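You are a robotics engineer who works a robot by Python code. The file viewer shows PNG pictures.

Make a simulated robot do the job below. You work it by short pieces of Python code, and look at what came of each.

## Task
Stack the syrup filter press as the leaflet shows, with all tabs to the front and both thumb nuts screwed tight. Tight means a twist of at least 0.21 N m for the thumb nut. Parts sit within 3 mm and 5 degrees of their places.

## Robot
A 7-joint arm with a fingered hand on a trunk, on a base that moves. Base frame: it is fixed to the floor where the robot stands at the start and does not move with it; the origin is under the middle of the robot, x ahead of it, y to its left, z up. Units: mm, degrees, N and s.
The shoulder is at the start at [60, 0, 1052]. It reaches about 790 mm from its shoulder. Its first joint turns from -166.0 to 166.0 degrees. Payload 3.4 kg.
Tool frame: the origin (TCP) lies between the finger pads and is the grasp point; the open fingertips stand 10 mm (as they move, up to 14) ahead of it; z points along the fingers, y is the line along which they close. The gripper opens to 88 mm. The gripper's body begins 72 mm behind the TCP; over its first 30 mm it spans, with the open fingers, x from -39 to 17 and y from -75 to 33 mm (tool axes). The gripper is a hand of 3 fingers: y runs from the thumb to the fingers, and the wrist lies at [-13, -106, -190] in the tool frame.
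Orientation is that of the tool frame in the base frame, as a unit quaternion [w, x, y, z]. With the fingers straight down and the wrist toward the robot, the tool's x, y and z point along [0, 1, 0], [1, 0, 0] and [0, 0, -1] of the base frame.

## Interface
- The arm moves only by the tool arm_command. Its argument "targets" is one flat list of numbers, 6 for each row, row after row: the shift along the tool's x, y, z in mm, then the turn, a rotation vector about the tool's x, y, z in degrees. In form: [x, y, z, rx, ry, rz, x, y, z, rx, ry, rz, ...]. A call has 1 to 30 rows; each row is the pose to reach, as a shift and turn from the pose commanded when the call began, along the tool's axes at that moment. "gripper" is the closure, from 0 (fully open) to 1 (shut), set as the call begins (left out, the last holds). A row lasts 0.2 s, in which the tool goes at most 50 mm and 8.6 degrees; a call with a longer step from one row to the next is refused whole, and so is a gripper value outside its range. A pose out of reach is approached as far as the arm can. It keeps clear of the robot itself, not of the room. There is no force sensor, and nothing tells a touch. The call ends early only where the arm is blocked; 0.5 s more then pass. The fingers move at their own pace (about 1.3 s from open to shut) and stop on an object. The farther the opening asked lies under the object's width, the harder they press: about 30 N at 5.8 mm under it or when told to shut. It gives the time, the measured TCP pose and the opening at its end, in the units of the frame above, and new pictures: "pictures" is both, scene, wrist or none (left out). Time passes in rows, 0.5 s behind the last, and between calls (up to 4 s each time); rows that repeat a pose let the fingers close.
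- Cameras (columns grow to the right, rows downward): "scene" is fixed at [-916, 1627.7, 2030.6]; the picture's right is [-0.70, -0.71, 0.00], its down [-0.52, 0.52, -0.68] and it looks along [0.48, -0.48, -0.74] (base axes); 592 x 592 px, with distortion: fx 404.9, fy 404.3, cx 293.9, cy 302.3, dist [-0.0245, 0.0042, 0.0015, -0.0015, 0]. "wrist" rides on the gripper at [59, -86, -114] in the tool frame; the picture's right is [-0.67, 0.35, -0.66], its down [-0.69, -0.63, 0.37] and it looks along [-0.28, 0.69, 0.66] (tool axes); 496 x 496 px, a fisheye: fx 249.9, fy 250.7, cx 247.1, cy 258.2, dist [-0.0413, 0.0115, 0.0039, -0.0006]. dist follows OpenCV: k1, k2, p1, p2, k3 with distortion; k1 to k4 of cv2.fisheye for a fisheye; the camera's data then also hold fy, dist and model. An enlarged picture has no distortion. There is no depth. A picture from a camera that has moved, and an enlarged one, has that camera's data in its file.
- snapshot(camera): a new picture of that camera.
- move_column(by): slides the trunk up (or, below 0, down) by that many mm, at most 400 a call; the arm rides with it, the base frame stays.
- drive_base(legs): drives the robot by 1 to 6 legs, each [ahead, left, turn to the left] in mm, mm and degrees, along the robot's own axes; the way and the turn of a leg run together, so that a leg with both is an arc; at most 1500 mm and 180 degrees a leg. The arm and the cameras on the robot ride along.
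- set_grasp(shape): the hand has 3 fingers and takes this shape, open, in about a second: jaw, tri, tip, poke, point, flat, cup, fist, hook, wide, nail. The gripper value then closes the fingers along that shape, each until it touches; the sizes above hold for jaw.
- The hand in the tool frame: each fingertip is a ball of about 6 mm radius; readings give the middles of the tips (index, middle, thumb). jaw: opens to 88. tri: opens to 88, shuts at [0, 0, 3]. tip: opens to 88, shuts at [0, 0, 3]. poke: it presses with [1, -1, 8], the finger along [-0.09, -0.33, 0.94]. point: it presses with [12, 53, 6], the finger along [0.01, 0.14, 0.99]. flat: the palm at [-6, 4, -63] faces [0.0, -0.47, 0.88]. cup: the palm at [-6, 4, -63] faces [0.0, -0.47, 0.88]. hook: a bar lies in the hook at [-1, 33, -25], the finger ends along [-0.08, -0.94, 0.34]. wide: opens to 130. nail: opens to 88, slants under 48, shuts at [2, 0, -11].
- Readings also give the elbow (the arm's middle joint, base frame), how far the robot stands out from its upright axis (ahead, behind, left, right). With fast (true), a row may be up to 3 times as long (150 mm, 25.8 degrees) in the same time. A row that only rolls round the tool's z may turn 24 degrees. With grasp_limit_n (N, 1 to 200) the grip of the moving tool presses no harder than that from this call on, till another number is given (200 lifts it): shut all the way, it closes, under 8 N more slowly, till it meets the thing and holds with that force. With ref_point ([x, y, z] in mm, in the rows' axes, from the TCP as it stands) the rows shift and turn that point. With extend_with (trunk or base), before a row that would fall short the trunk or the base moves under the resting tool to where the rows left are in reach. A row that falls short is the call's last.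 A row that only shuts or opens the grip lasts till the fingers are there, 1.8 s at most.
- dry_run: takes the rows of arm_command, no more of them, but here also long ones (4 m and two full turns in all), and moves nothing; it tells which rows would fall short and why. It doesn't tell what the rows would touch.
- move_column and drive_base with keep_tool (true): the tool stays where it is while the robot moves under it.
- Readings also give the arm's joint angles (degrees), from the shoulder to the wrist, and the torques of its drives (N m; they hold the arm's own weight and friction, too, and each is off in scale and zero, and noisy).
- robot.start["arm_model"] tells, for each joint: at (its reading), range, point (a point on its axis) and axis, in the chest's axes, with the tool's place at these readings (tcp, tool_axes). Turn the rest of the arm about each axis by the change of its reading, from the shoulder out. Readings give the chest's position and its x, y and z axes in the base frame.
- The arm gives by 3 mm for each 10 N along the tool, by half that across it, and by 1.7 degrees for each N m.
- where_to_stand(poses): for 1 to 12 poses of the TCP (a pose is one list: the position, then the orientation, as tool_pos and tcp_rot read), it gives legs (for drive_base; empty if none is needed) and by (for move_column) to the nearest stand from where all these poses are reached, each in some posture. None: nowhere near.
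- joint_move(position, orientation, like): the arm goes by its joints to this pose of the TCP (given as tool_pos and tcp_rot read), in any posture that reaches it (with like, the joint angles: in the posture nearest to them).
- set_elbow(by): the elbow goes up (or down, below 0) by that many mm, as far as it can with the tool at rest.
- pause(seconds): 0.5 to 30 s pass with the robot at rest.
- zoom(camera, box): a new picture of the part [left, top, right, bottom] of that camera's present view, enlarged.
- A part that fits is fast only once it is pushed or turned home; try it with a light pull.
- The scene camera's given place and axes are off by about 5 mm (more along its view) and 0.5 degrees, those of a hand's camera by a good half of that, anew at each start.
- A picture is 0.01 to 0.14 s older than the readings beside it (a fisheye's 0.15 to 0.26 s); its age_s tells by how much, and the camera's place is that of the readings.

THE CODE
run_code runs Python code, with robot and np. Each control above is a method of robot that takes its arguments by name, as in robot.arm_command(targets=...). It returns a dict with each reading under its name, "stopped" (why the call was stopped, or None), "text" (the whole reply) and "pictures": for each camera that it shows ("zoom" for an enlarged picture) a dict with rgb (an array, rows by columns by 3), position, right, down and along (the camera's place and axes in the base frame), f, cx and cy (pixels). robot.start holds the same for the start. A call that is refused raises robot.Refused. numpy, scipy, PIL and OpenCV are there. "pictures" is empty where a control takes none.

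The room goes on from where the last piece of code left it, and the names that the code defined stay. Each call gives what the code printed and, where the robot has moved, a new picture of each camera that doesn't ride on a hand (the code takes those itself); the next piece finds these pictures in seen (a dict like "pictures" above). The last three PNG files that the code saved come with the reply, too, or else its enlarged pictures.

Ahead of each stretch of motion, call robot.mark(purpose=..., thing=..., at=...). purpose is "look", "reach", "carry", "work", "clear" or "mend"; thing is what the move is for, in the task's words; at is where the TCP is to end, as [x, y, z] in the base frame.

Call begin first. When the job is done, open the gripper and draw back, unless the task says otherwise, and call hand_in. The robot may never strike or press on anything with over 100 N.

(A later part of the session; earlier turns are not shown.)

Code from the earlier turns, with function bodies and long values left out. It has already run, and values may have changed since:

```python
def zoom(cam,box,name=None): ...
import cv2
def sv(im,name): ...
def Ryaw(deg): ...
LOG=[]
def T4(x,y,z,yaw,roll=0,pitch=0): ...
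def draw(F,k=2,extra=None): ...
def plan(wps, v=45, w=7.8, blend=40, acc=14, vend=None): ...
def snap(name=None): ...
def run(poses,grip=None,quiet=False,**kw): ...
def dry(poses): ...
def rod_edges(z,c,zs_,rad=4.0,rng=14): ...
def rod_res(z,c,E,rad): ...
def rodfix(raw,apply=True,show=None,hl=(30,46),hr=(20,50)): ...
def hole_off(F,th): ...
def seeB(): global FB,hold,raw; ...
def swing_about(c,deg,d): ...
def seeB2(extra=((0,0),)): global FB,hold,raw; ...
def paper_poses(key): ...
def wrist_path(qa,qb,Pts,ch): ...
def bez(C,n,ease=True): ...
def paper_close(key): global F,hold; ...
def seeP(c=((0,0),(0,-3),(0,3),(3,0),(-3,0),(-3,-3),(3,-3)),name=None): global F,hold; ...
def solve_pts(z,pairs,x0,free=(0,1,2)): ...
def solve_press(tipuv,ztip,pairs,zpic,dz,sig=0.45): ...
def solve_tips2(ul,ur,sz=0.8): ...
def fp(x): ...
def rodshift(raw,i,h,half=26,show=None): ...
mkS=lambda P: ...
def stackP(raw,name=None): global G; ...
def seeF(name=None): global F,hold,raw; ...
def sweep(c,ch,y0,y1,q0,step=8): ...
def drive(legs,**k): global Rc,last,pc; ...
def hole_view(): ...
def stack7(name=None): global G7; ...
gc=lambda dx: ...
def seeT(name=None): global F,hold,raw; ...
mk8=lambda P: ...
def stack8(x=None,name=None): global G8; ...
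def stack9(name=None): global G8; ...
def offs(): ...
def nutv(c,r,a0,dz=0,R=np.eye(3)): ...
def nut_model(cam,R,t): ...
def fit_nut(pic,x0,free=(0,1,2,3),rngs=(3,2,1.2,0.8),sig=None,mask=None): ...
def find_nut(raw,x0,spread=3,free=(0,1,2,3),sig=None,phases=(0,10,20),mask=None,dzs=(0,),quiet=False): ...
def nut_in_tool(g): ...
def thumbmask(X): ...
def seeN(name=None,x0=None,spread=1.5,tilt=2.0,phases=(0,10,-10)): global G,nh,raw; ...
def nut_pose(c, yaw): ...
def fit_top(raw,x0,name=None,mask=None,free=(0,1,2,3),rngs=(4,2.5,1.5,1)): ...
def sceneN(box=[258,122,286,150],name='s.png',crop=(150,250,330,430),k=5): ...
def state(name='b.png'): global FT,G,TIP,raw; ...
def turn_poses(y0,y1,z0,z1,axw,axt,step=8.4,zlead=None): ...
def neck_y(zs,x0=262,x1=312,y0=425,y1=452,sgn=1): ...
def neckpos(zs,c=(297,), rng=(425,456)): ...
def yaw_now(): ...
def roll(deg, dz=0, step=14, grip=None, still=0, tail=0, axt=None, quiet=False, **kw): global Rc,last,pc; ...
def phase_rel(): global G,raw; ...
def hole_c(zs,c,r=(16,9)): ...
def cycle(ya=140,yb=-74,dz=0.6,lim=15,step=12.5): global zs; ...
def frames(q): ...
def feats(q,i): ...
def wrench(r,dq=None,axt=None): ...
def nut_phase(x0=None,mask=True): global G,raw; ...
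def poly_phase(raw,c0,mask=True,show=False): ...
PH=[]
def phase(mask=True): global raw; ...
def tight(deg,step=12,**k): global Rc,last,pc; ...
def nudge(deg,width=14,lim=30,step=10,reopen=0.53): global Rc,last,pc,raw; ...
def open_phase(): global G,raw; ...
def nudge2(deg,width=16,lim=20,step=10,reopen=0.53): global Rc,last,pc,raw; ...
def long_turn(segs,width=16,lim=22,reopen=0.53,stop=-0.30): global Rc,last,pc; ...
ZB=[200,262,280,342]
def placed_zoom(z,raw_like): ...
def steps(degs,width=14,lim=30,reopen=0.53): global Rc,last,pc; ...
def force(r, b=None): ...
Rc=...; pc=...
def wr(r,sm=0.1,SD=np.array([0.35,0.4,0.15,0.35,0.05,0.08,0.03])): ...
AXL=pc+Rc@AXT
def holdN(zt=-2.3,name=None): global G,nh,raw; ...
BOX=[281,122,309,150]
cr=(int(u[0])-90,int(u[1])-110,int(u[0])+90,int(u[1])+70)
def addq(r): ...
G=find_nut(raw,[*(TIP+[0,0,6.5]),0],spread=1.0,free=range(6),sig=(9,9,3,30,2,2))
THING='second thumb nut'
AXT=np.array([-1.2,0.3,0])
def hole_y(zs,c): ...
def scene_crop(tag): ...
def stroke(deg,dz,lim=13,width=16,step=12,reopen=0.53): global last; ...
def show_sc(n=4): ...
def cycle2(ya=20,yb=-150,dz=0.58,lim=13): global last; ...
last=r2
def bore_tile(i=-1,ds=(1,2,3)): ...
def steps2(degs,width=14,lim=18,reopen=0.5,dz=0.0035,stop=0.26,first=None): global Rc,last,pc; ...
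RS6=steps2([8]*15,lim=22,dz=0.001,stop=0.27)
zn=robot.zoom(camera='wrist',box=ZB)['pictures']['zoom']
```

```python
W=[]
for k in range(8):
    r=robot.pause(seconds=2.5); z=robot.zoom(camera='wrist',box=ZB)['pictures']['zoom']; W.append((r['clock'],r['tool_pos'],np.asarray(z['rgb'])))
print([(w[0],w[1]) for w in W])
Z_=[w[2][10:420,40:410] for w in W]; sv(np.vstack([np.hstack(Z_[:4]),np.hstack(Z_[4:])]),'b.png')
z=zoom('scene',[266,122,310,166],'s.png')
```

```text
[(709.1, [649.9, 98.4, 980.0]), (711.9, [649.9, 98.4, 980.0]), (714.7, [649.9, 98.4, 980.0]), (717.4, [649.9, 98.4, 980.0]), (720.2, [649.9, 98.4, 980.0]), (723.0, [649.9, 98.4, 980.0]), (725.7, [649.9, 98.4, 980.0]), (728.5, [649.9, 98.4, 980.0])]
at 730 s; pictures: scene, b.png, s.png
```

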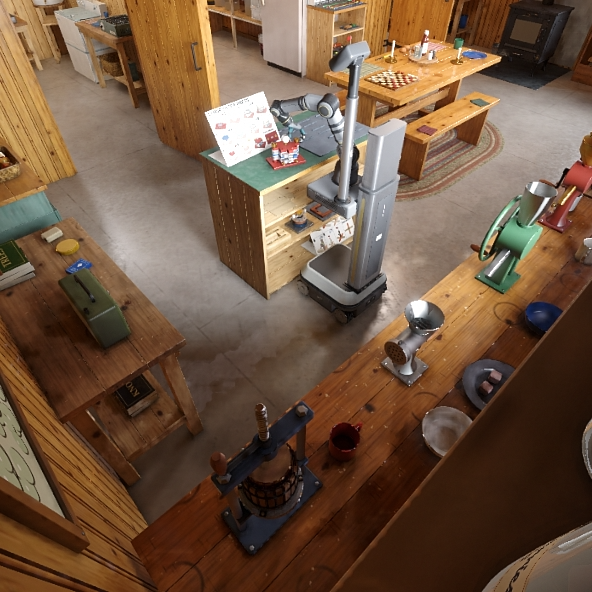

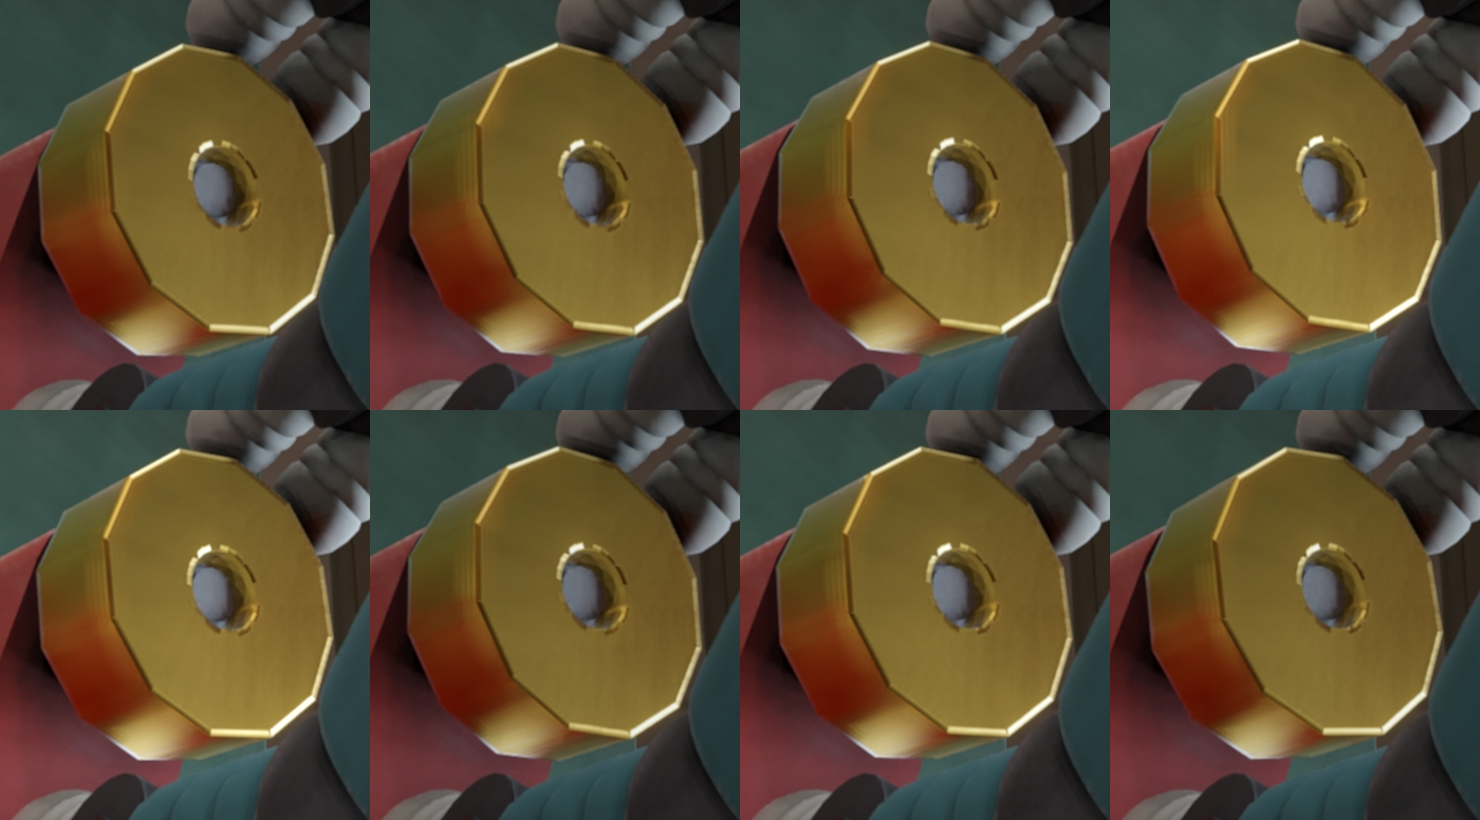

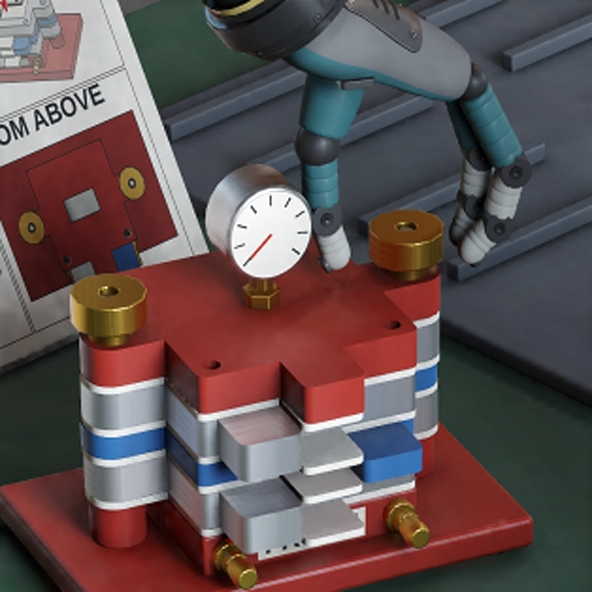

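```python
B=[]
for k in range(10):
    r=robot.zoom(camera='wrist',box=ZB); B.append((r.get('clock'),r['pictures']['zoom']))
raw=snap()
def fit_stored(z,rawlike,c0,mask=None):
    pic=placed_zoom(z,rawlike); best=None
    for ph in (0,7.5,15,22.5):
        for dx,dy in ((0,0),(1,0),(-1,0),(0,1),(0,-1)):
            try: g=fit_nut(pic,[c0[0]+dx,c0[1]+dy,c0[2],ph],free=(0,1,3),mask=mask)
            except Exception: continue
            if best is None or g['n']-60*g['rms']>best['n']-60*best['rms']: best=g
    return best
c0=G['x'][:3].copy()
for t_,z in B:
    g=fit_stored(z,raw,c0); print(t_,g['x'][:2].round(2),round(g['x'][3]%30,1),g['n'])
g=fit_stored(RS6[-1]['z'],raw,c0); print('released',g['x'][:2].round(2),round(g['x'][3]%30,1),g['n'])
```

```text
None [648.94  93.53] 9.5 49
None [648.9   93.54] 6.7 50
None [648.96  93.49] 6.8 50
None [648.97  93.48] 6.9 48
None [649.01  93.48] 5.8 47
None [649.    93.48] 4.9 46
None [649.04  93.52] 1.2 47
None [649.    93.44] 3.0 47
None [649.06  93.43] 3.2 49
None [649.12  93.42] 5.6 49
released [647.62  95.94] 16.7 42
at 736 s; pictures: 1946_zoom.png, 1947_zoom.png, 1948_zoom.png
```

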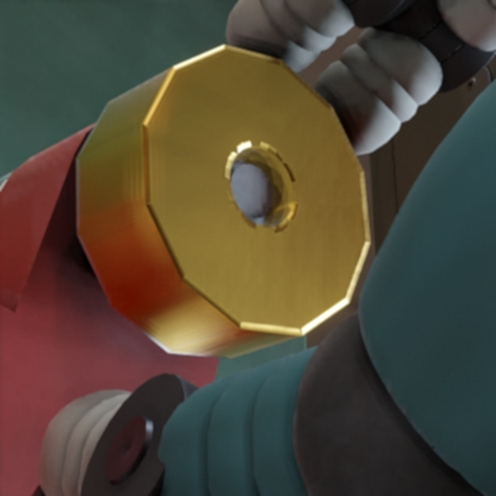

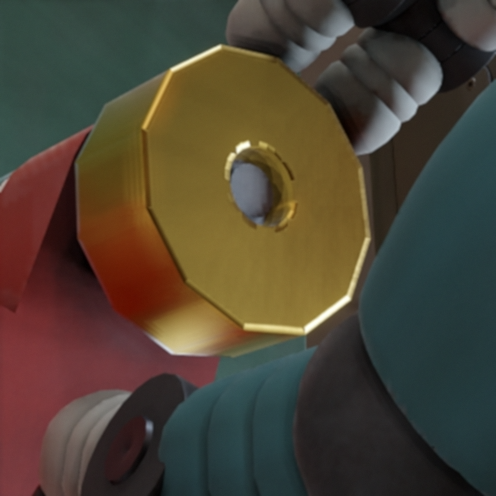

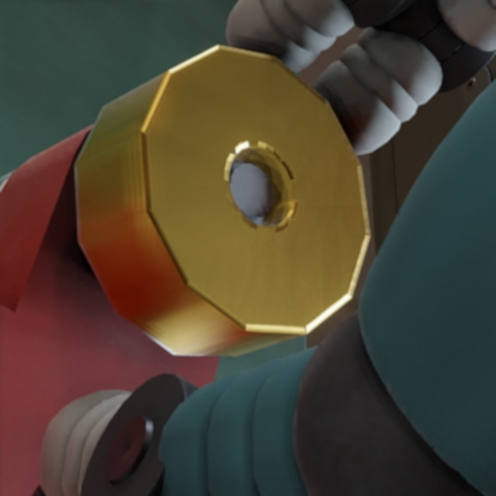

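```python
AXR=pc+Rc@AXT; print('right axis',AXR,G['x'])
Rg=Ryaw(-52); pg=np.r_[AXL[:2],980.8]-Rg@AXT
wl=[(np.r_[pc[:2],1046],Rc),(np.r_[pg[:2],1046],Rg),(pg+[0,0,22],Rg,14)]
ps=plan(wl,v=40,acc=12,blend=[16,14]); print(dry(ps),[p.round(0).tolist() for p,R in ps])
robot.mark(purpose='mend',thing='first thumb nut',at=[float(v) for v in pg])
run(ps+ps[-1:]); raw=snap('a.png'); FT=fit_top(raw,[672.5,161.5,964.5,-19.3]); R,t=T4(*FT['x']); cL=t+R@[0,68,18.8]; print(cL,Rc.T@(cL-pc))
G=find_nut(raw,[*cL,0],spread=1.2,free=(0,1,3)); sv(draw(G,1),'b.png')
```

```text
right axis [648.7   97.47 979.62] [648.3   94.99 983.54  32.71   0.     0.  ]
every row is in reach [[650.0, 97.0, 991.0], [650.0, 97.0, 1014.0], [651.0, 101.0, 1045.0], [656.0, 116.0, 1046.0], [661.0, 130.0, 1046.0], [666.0, 145.0, 1046.0], [671.0, 159.0, 1046.0], [676.0, 174.0, 1046.0], [681.0, 188.0, 1046.0], [686.0, 203.0, 1046.0], [690.0, 217.0, 1046.0], [693.0, 226.0, 1041.0], [694.0, 227.0, 1026.0], [694.0, 227.0, 1012.0], [694.0, 227.0, 1003.0]]
t 743.7 pos [694.2, 226.9, 1004.6] yaw -51.93 z-axis [-0.0006, -0.0044, -1.0] grip 43.9 stop None
   tips [[5.1, 27.7, 4.3], [-9.5, 27.9, 3.3], [-0.3, -28.9, 3.1]] q [-64.6, 13.7, -28.2, 96.0, -32.1, 73.7, 98.4] tq [-0.54, -6.72, -0.37, -5.53, -0.43, -0.04, 0.03]
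   meas-cmd [ 0.54 -0.41  1.8 ] [-0.25  0.03  0.07] rows 16
plate [672.84 157.2  963.19 -19.25   0.     0.  ] n 74 rms 0.15 bias 0.12
[695.26 221.39 981.99] [-2.39  5.64 20.81]
nut [695.69 221.56 981.99  14.81   0.     0.  ] n 44 rms 0.18 bias 0.00
at 747 s; pictures: scene, a.png, b.png
```

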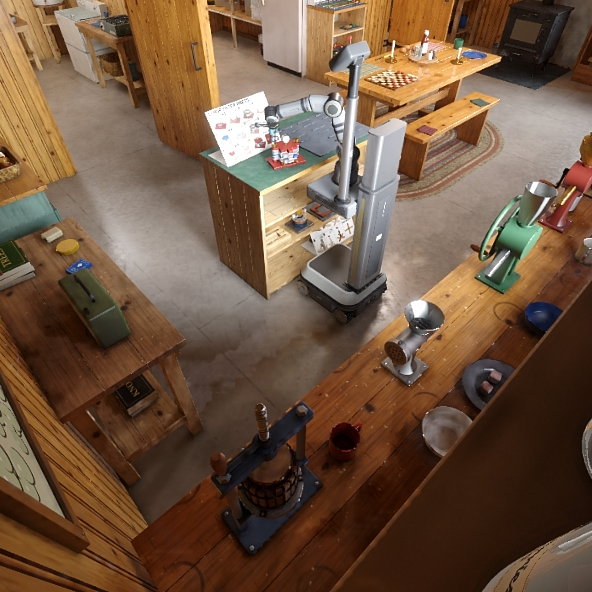

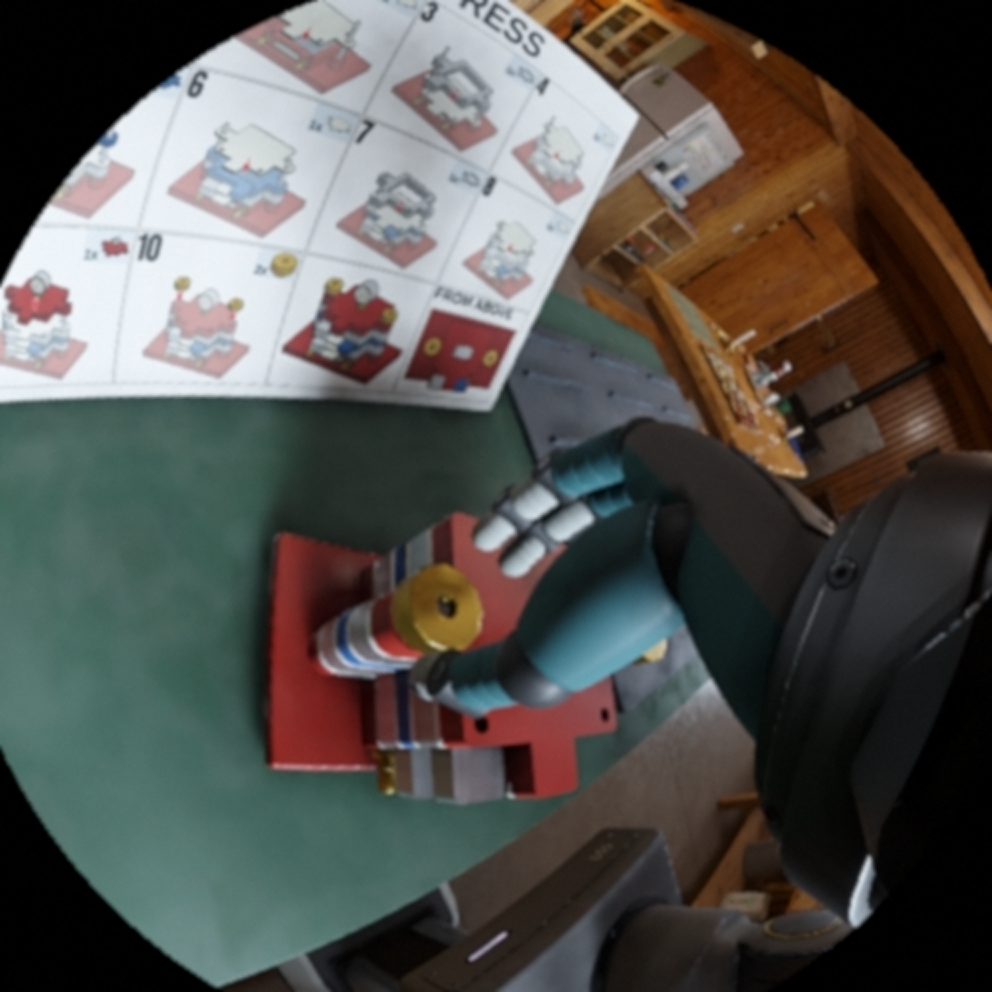

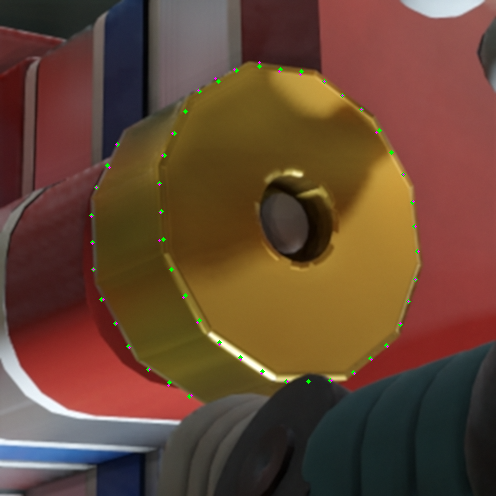

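```python
NT=np.array([-2.0,2.1,-2.3]); pg=np.r_[G['x'][:2],cL[2]]-Rg@NT
ps=plan([(pg,Rg,10)],acc=8); run(ps+ps[-1:],quiet=True); base=addq(last)
BOXL=[262,126,290,154]; crL=(170,270,350,450)
def cropL(): return np.asarray(robot.zoom(camera='scene',box=BOXL)['pictures']['zoom']['rgb'])[crL[1]:crL[3],crL[0]:crL[2]].copy()
a0=cropL()
run([(pc,Rc),(pc+[0,0,2],Rc),(pc+[0,0,4.5],Rc)],grip=1-16/88,grasp_limit_n=13); r=addq(last); a1=cropL(); zh=robot.zoom(camera='wrist',box=ZB)['pictures']['zoom']
print((wr(r,0.05)[0]-wr(base,0.05)[0]).round(2))
sv(cv2.resize(np.hstack([a0,a1]),None,fx=4,fy=4,interpolation=cv2.INTER_CUBIC),'s.png'); sv(np.asarray(zh['rgb']),'b.png')
```

```text
t 754.1 pos [697.2, 224.0, 981.2] yaw -51.93 z-axis [-0.0025, -0.0051, -1.0] grip 20.4 stop None
   tips [[5.7, 17.6, 3.8], [-9.4, 15.7, 3.8], [-1.0, -18.5, 1.4]] q [-64.0, 15.1, -28.1, 98.7, -32.1, 70.2, 100.1] tq [-1.75, -9.27, 0.17, -10.18, -0.61, -0.2, 0.0]
   meas-cmd [ 1.23 -0.44 -2.99] [-0.29  0.14  0.07] rows 3
[ 0.87 -3.61 -9.99  0.05 -0.01 -0.02]
at 754 s; pictures: scene, s.png, b.png
```

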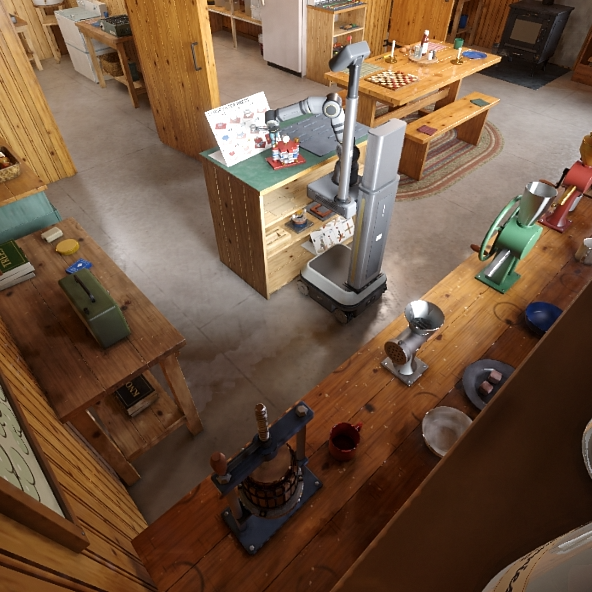

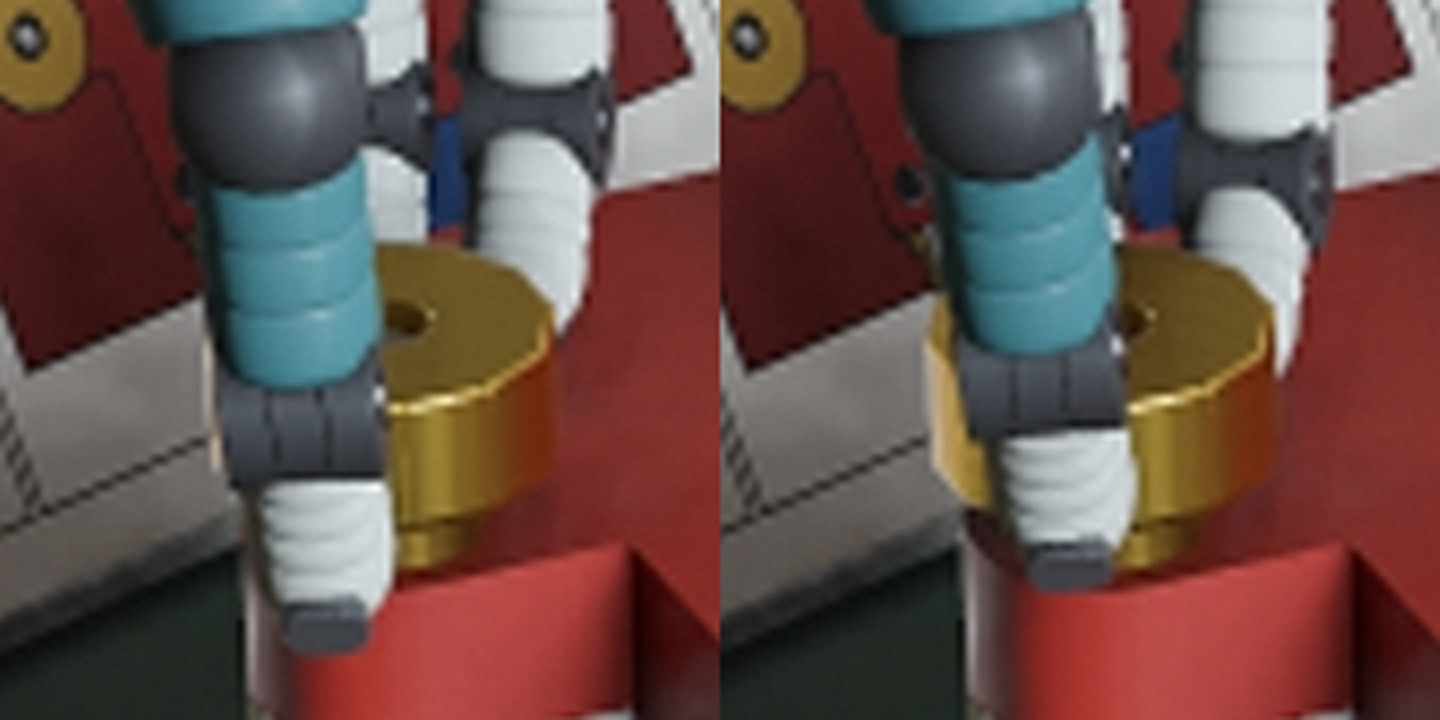

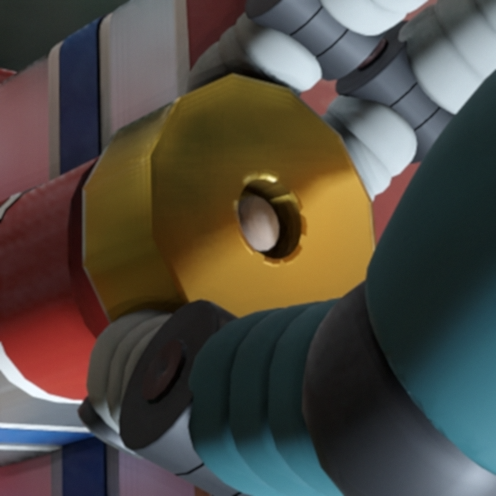

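```python
run([(pc-[0,0,4.0],Rc)],quiet=True); AXT=np.array([-1.2,0.3,0]); THING='first thumb nut'
rs=[]
for deg in (-20,-45,-100):
    r=addq(roll(deg,0,step=11,quiet=True)); r['z']=robot.zoom(camera='wrist',box=ZB)['pictures']['zoom']; rs.append(r); x=wr(r,0.03)[0]
    print(r['clock'],round(yaw_now()),r['grip_width'],r['fingertips'],x.round(2))
    if r['grip_width']<14.5 or np.hypot(*x[:2])>11: print('guard'); break
a1=cropL()
r2=robot.arm_command(targets=[0.]*6,gripper=0.5); LOG.append(r2); last=addq(r2); zo=robot.zoom(camera='wrist',box=ZB)['pictures']['zoom']; a2=cropL()
sv(np.hstack([np.asarray(r['z']['rgb'])[30:420,40:410] for r in rs]+[np.asarray(zo['rgb'])[30:420,40:410]]),'b.png')
sv(cv2.resize(np.hstack([a0,a1,a2]),None,fx=3,fy=3,interpolation=cv2.INTER_CUBIC),'s.png'); open_phase(); bore_tile()
```

```text
755.6 -32 20.2 [[5.7, 17.6, 3.8], [-9.4, 15.7, 3.8], [-0.4, -18.4, 2.6]] [ 4.32 -0.31 -0.94  0.01  0.   -0.04]
757.5 13 20.1 [[5.7, 17.6, 3.8], [-9.4, 15.7, 3.8], [-0.6, -19.0, 2.0]] [ 2.67 -3.05 -1.34 -0.   -0.   -0.02]
760.4 113 19.2 [[4.8, 14.3, 4.2], [-8.1, 11.6, 2.3], [-1.0, -16.4, 2.2]] [ 1.43 -0.84 -0.88 -0.    0.   -0.02]
  yaw 113.0 phase 9.8 / 13.8 in tool [-0.4  1.1 -4.5] 31 [ 0.2  0.1 -5.2] 0.96
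n [694.09 223.95 984.4   14.     0.     0.  ] n 35 rms 0.13 bias 0.00
at 767 s; pictures: scene, b.png, s.png, c.png
```

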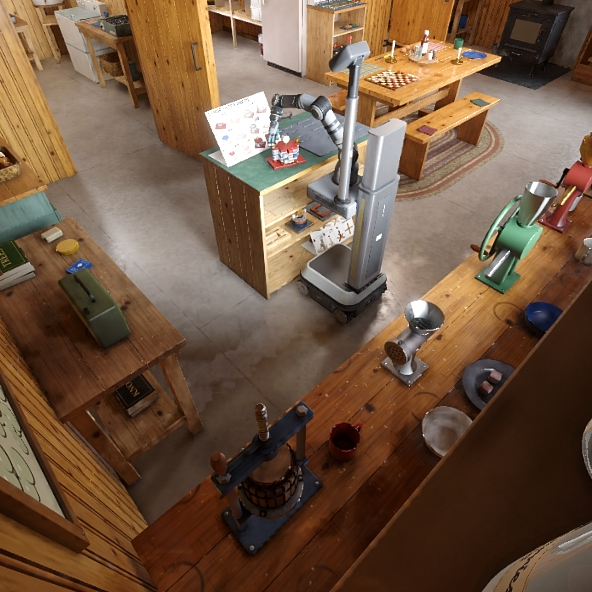

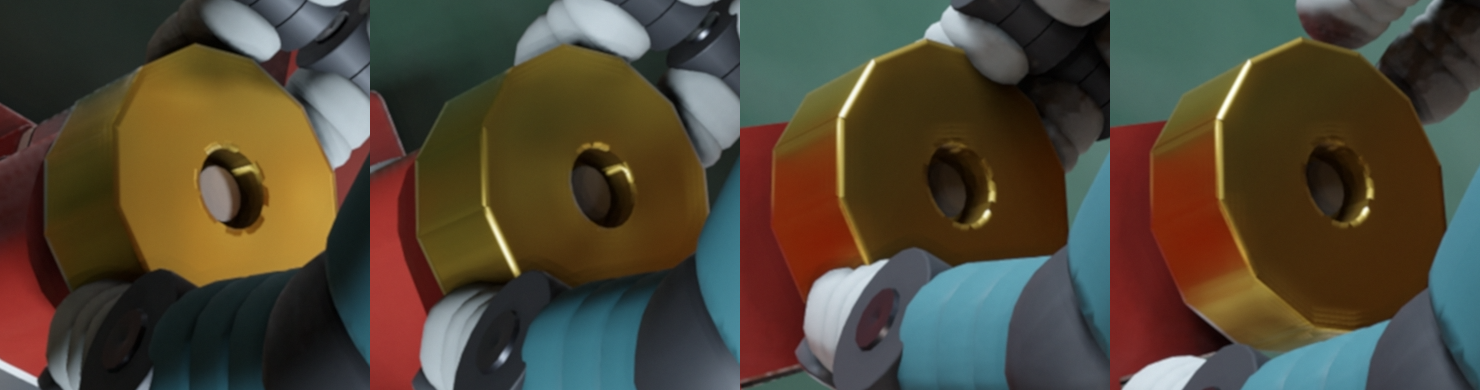

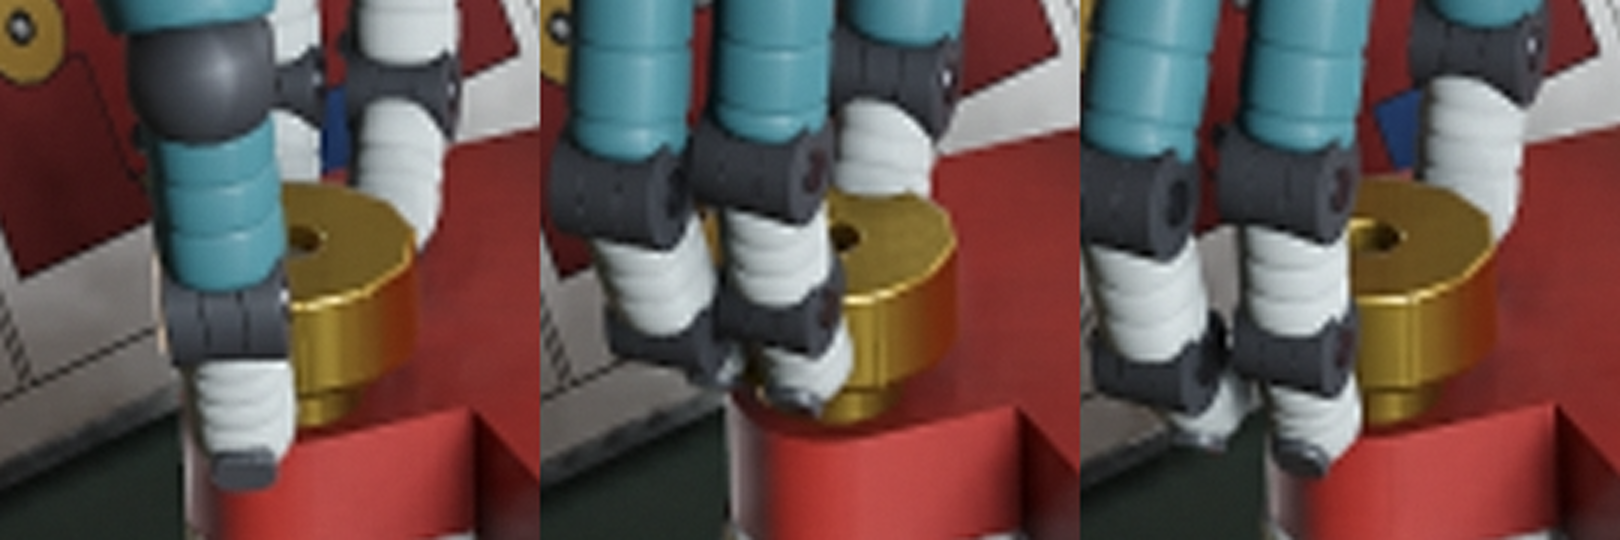

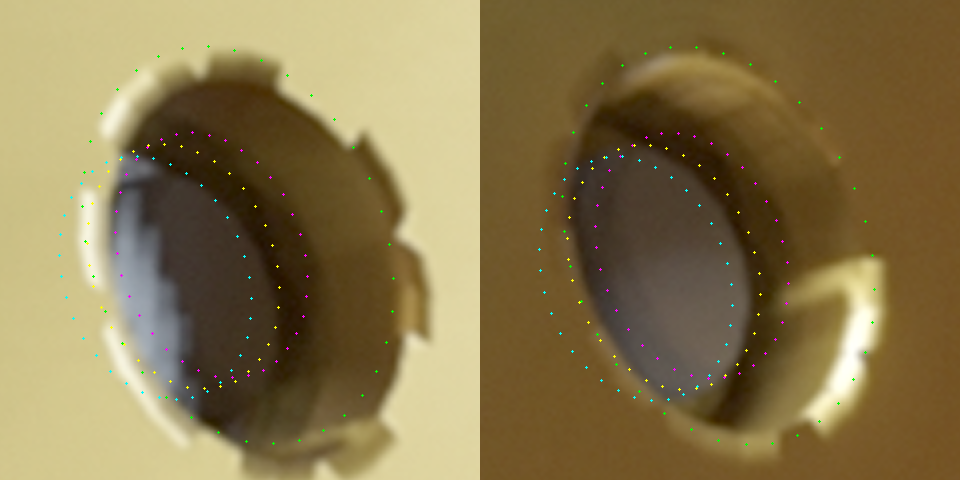

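```python
o=nut_in_tool(G)[0]; d=o-np.array([-1.8,2.0,-2.8]); print(d); d[2]=np.clip(d[2],-1,1); d[1]*=0.5
robot.mark(purpose='work',thing=THING,at=[float(v) for v in pc])
a=pc+Rc@(AXT+d); ps=turn_poses(113,140,pc[2],a[2],a,AXT); run(ps,quiet=True)
RS7=steps2([135,20,15,15,15],lim=18,dz=0.006,stop=0.3); open_phase(); bore_tile()
```

```text
[ 1.36 -0.88 -1.72]
guard
t 773.1 yaw 5 w 16.8 [[6.9, 11.9, 3.2], [-9.1, 16.0, 3.2], [1.8, -13.1, 1.3]] F [-5.6 -3.2 -1.2] Mz 0.08 (3.9)
t 774.4 yaw -15 w 15.9 [[5.6, 12.2, 3.4], [-9.5, 16.3, 3.5], [1.8, -13.1, 1.3]] F [-8.3 -3.7 -1.2] Mz 0.15 (4.1)
t 775.4 yaw -30 w 16.1 [[6.3, 13.2, 2.2], [-9.5, 16.3, 3.5], [1.8, -13.1, 1.3]] F [-9.  -3.4 -0.5] Mz 0.15 (4.8)
t 776.6 yaw -45 w 16.9 [[6.1, 11.7, 1.8], [-9.6, 16.1, 2.3], [0.5, -13.3, 2.3]] F [-10.1  -2.   -0.6] Mz 0.18 (3.6)
t 777.9 yaw -60 w 16.2 [[6.0, 10.9, 2.7], [-7.7, 17.3, 4.0], [-3.1, -14.1, 2.4]] F [-17.4  -0.2  -2.8] Mz 0.34 (5.9)
t 780.3 yaw -60 w 43.9 [[4.9, 27.8, 2.6], [-8.5, 28.5, 2.9], [-0.4, -27.5, 2.0]] F [0.5 0.2 0.9] Mz -0.03 (2.0)
  yaw -60.0 phase 15.0 / 25.4 in tool [-0.2  2.5 -3.3] 41 [-1.3  4.3 -1.4] 0.79
n [695.98 220.17 982.47  24.67   0.     0.  ] n 39 rms 0.18 bias 0.00
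at 785 s; pictures: scene, b.png, c.png
```

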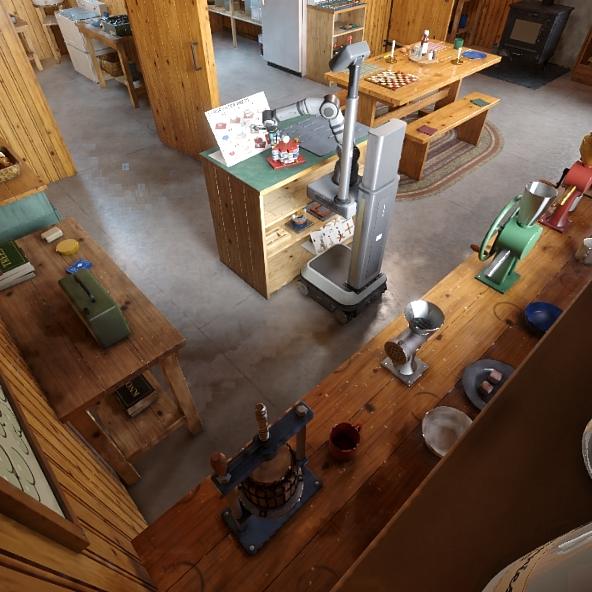

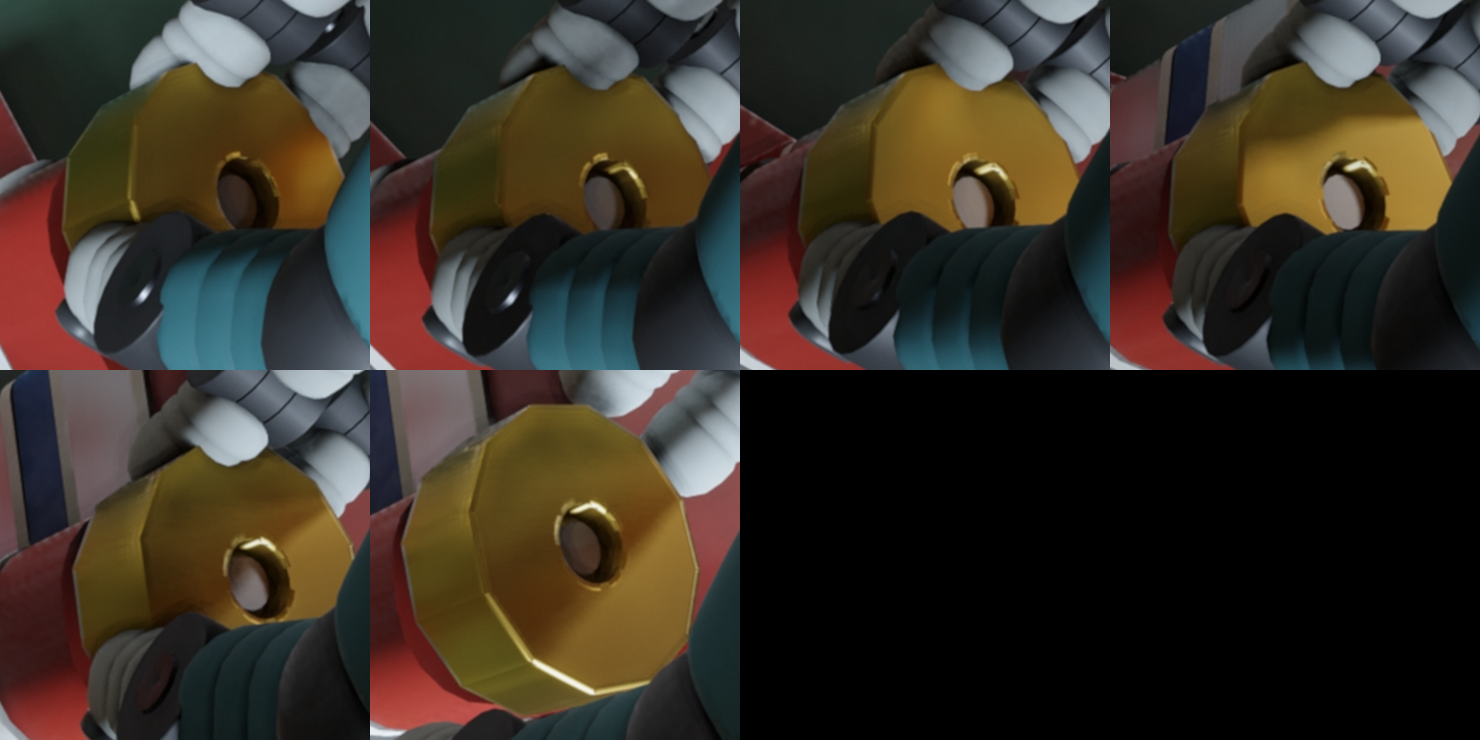

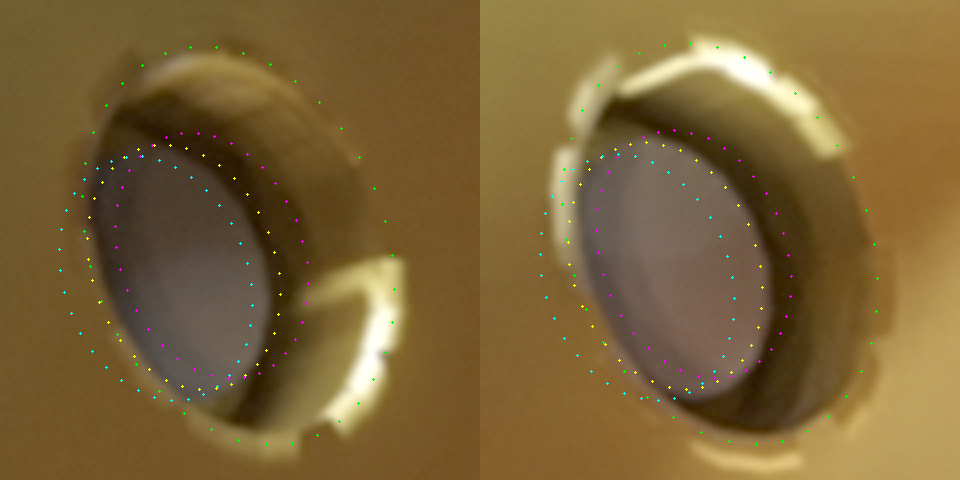

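```python
B=[robot.zoom(camera='wrist',box=ZB)['pictures']['zoom'] for k in range(4)]
raw=snap(); c0=G['x'][:3].copy()
for z in [RS7[-1]['z']]+B:
    g=fit_stored(z,raw,c0); print(g['x'][:2].round(2),round(g['x'][3]%30,1),g['n'])
sv(np.hstack([np.asarray(z['rgb'])[30:420,40:410] for z in [RS7[-1]['z']]+B[::3]]),'b.png')
FT=fit_top(raw,FT['x']); R,t=T4(*FT['x']); cL=t+R@[0,68,18.8]; print(cL,Rc.T@(cL-pc)); z=zoom('scene',[266,122,310,166],'s.png')
```

```text
[696.27 221.52] 11.2 44
[695.99 220.9 ] 25.0 42
[695.96 220.87] 25.3 42
[695.95 220.89] 25.6 44
[695.94 220.86] 26.0 44
plate [673.04 155.97 963.27 -18.75   0.     0.  ] n 72 rms 0.19 bias 0.12
[694.89 220.37 982.07] [-1.62  2.56 -2.08]
at 796 s; pictures: b.png, s.png
```

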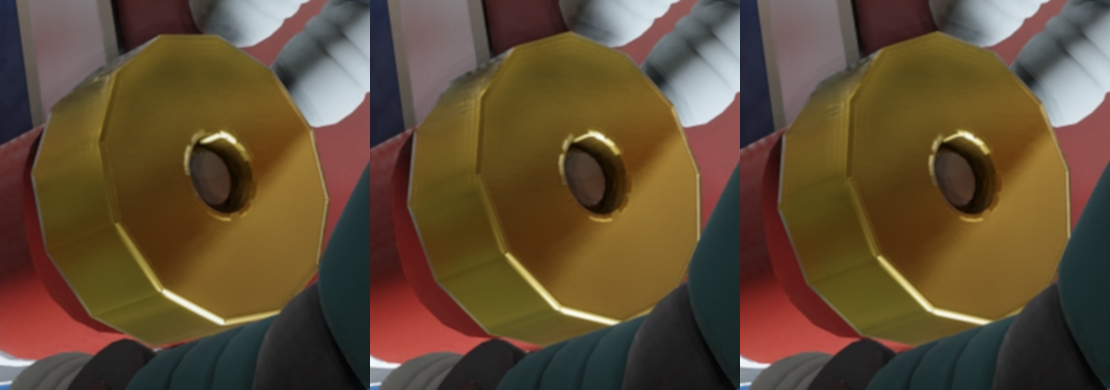

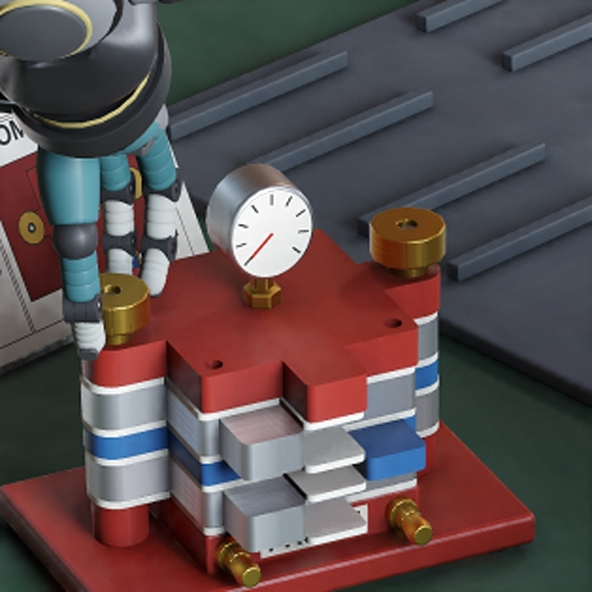

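```python
def quick_nut():
    global raw,G
    raw=snap(); G=find_nut(raw,[*(pc+Rc@[-1.5,2.0,-2.6]),0],spread=1.2,phases=(0,7.5,15,22.5),free=(0,1,3),quiet=True); o=nut_in_tool(G)[0]
    print('  yaw %.1f phase %.1f rel %.1f'%(yaw_now(),G['x'][3]%30,(G['x'][3]-yaw_now())%30),o.round(1),G['n']); return o,G['x'][3]%30
robot.mark(purpose='work',thing=THING,at=[float(v) for v in pc])
roll(yaw_now()-118,0,step=17,tail=1,quiet=True); o,ph=quick_nut(); sv(draw(G,1),'b.png'); print(wr(addq(last),0.03)[0].round(2),last['joint angles'])
```

```text
yaw 118.0 phase 14.9 rel 16.9 [-2.8  2.  -2.6] 31
[-0.09 -0.14 -0.7  -0.    0.    0.01] [-43.7, 31.3, -45.4, 83.1, 53.7, 95.4, -124.4]
at 800 s; pictures: scene, b.png
```

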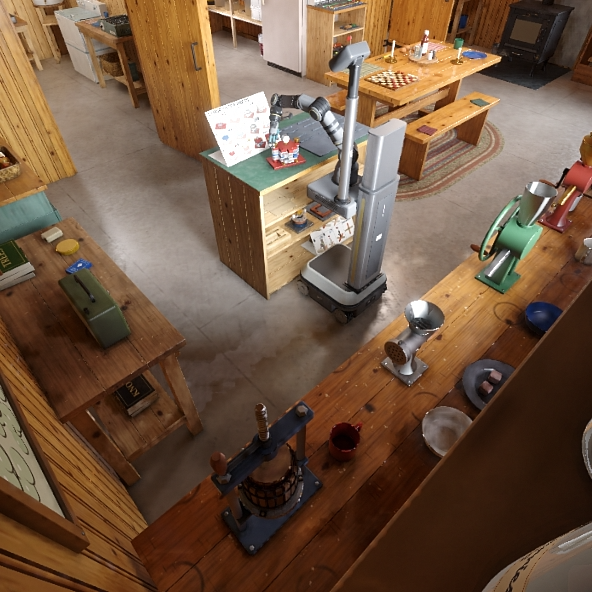

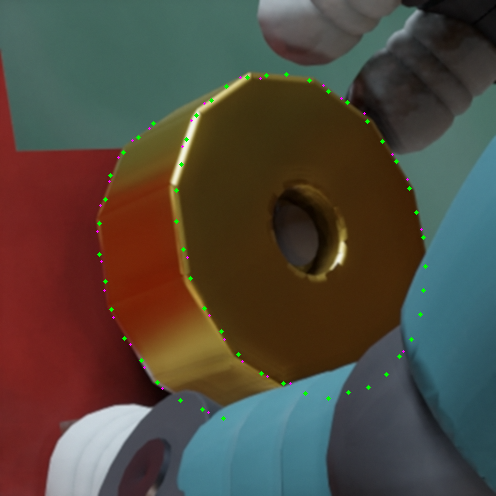

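```python
def align(want=np.array([-1.5,2.0,-2.6]),up=True):
    global raw
    raw=snap(); c=pc+Rc@np.array([G_o[0],G_o[1],-2.6]); ph,o,al,im,pic=poly_phase(raw,c,False); rel=(ph-yaw_now())%30
    dy=(rel-29+15)%30-15; print('  phase %.1f rel %.1f turn %.1f'%(ph,rel,dy),o.round(1),float(al[0][0]))
    d=np.r_[(G_o-want)[:2],0]; a=pc+Rc@(AXT+d); y=yaw_now()
    ps=turn_poses(y,y+dy,pc[2],pc[2],a,AXT); run(ps,quiet=True)
G_o=o.copy(); align()
RS8=steps2([10]*13,lim=20,dz=0.002,stop=0.30); z=zoom('scene',[266,122,310,166],'s.png')
```

```text
phase 17.5 rel 19.5 turn -9.5 [-2.5  1.7 -2.7] 0.92
guard
t 808.6 yaw 98 w 22.5 [[5.2, 16.6, 3.6], [-9.5, 17.1, 3.7], [-2.4, -18.9, 2.2]] F [-0.6  1.2 -1.6] Mz 0.04 (3.0)
t 809.6 yaw 88 w 22.3 [[5.2, 16.6, 3.6], [-9.5, 17.1, 3.7], [-0.9, -18.7, 1.7]] F [ 0.9  1.2 -1.5] Mz 0.08 (3.1)
t 810.4 yaw 78 w 22.2 [[5.2, 16.6, 3.6], [-9.5, 17.1, 3.7], [-0.2, -18.7, 2.1]] F [ 0.9  1.3 -1.7] Mz 0.07 (2.5)
t 811.3 yaw 68 w 22.3 [[5.2, 16.6, 3.6], [-9.5, 17.1, 3.7], [-0.5, -18.8, 2.0]] F [ 2.1  0.7 -1.9] Mz 0.09 (3.3)
t 812.0 yaw 58 w 21.8 [[5.2, 16.6, 3.6], [-9.5, 17.1, 3.7], [-2.7, -19.0, 1.8]] F [ 1.2  2.3 -2. ] Mz 0.14 (4.1)
t 812.7 yaw 48 w 21.8 [[4.7, 16.2, 3.2], [-9.5, 18.0, 2.2], [0.8, -17.9, 2.9]] F [-1.7  3.6 -1.1] Mz 0.11 (2.7)
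t 813.4 yaw 38 w 21.8 [[4.9, 15.3, 2.2], [-9.3, 18.6, 3.7], [-0.2, -16.5, 1.8]] F [-4.6  3.1 -1.6] Mz 0.25 (4.0)
t 814.4 yaw 28 w 22.0 [[5.5, 13.6, 1.9], [-9.3, 18.6, 3.7], [-2.8, -18.3, 1.9]] F [-5.3  4.7 -0.6] Mz 0.29 (5.7)
t 815.1 yaw 18 w 18.3 [[5.6, 9.1, 1.5], [-9.2, 17.4, 2.0], [10.0, 2.0, -4.0]] F [-13.   -9.9  -6.2] Mz 0.17 (10.9)
t 816.3 yaw 18 w 45.6 [[5.1, 27.9, 3.7], [-10.1, 27.8, 2.9], [-0.4, -30.0, 3.0]] F [0.  0.1 0.4] Mz -0.04 (0.8)
at 818 s; pictures: scene, b.png, s.png
```

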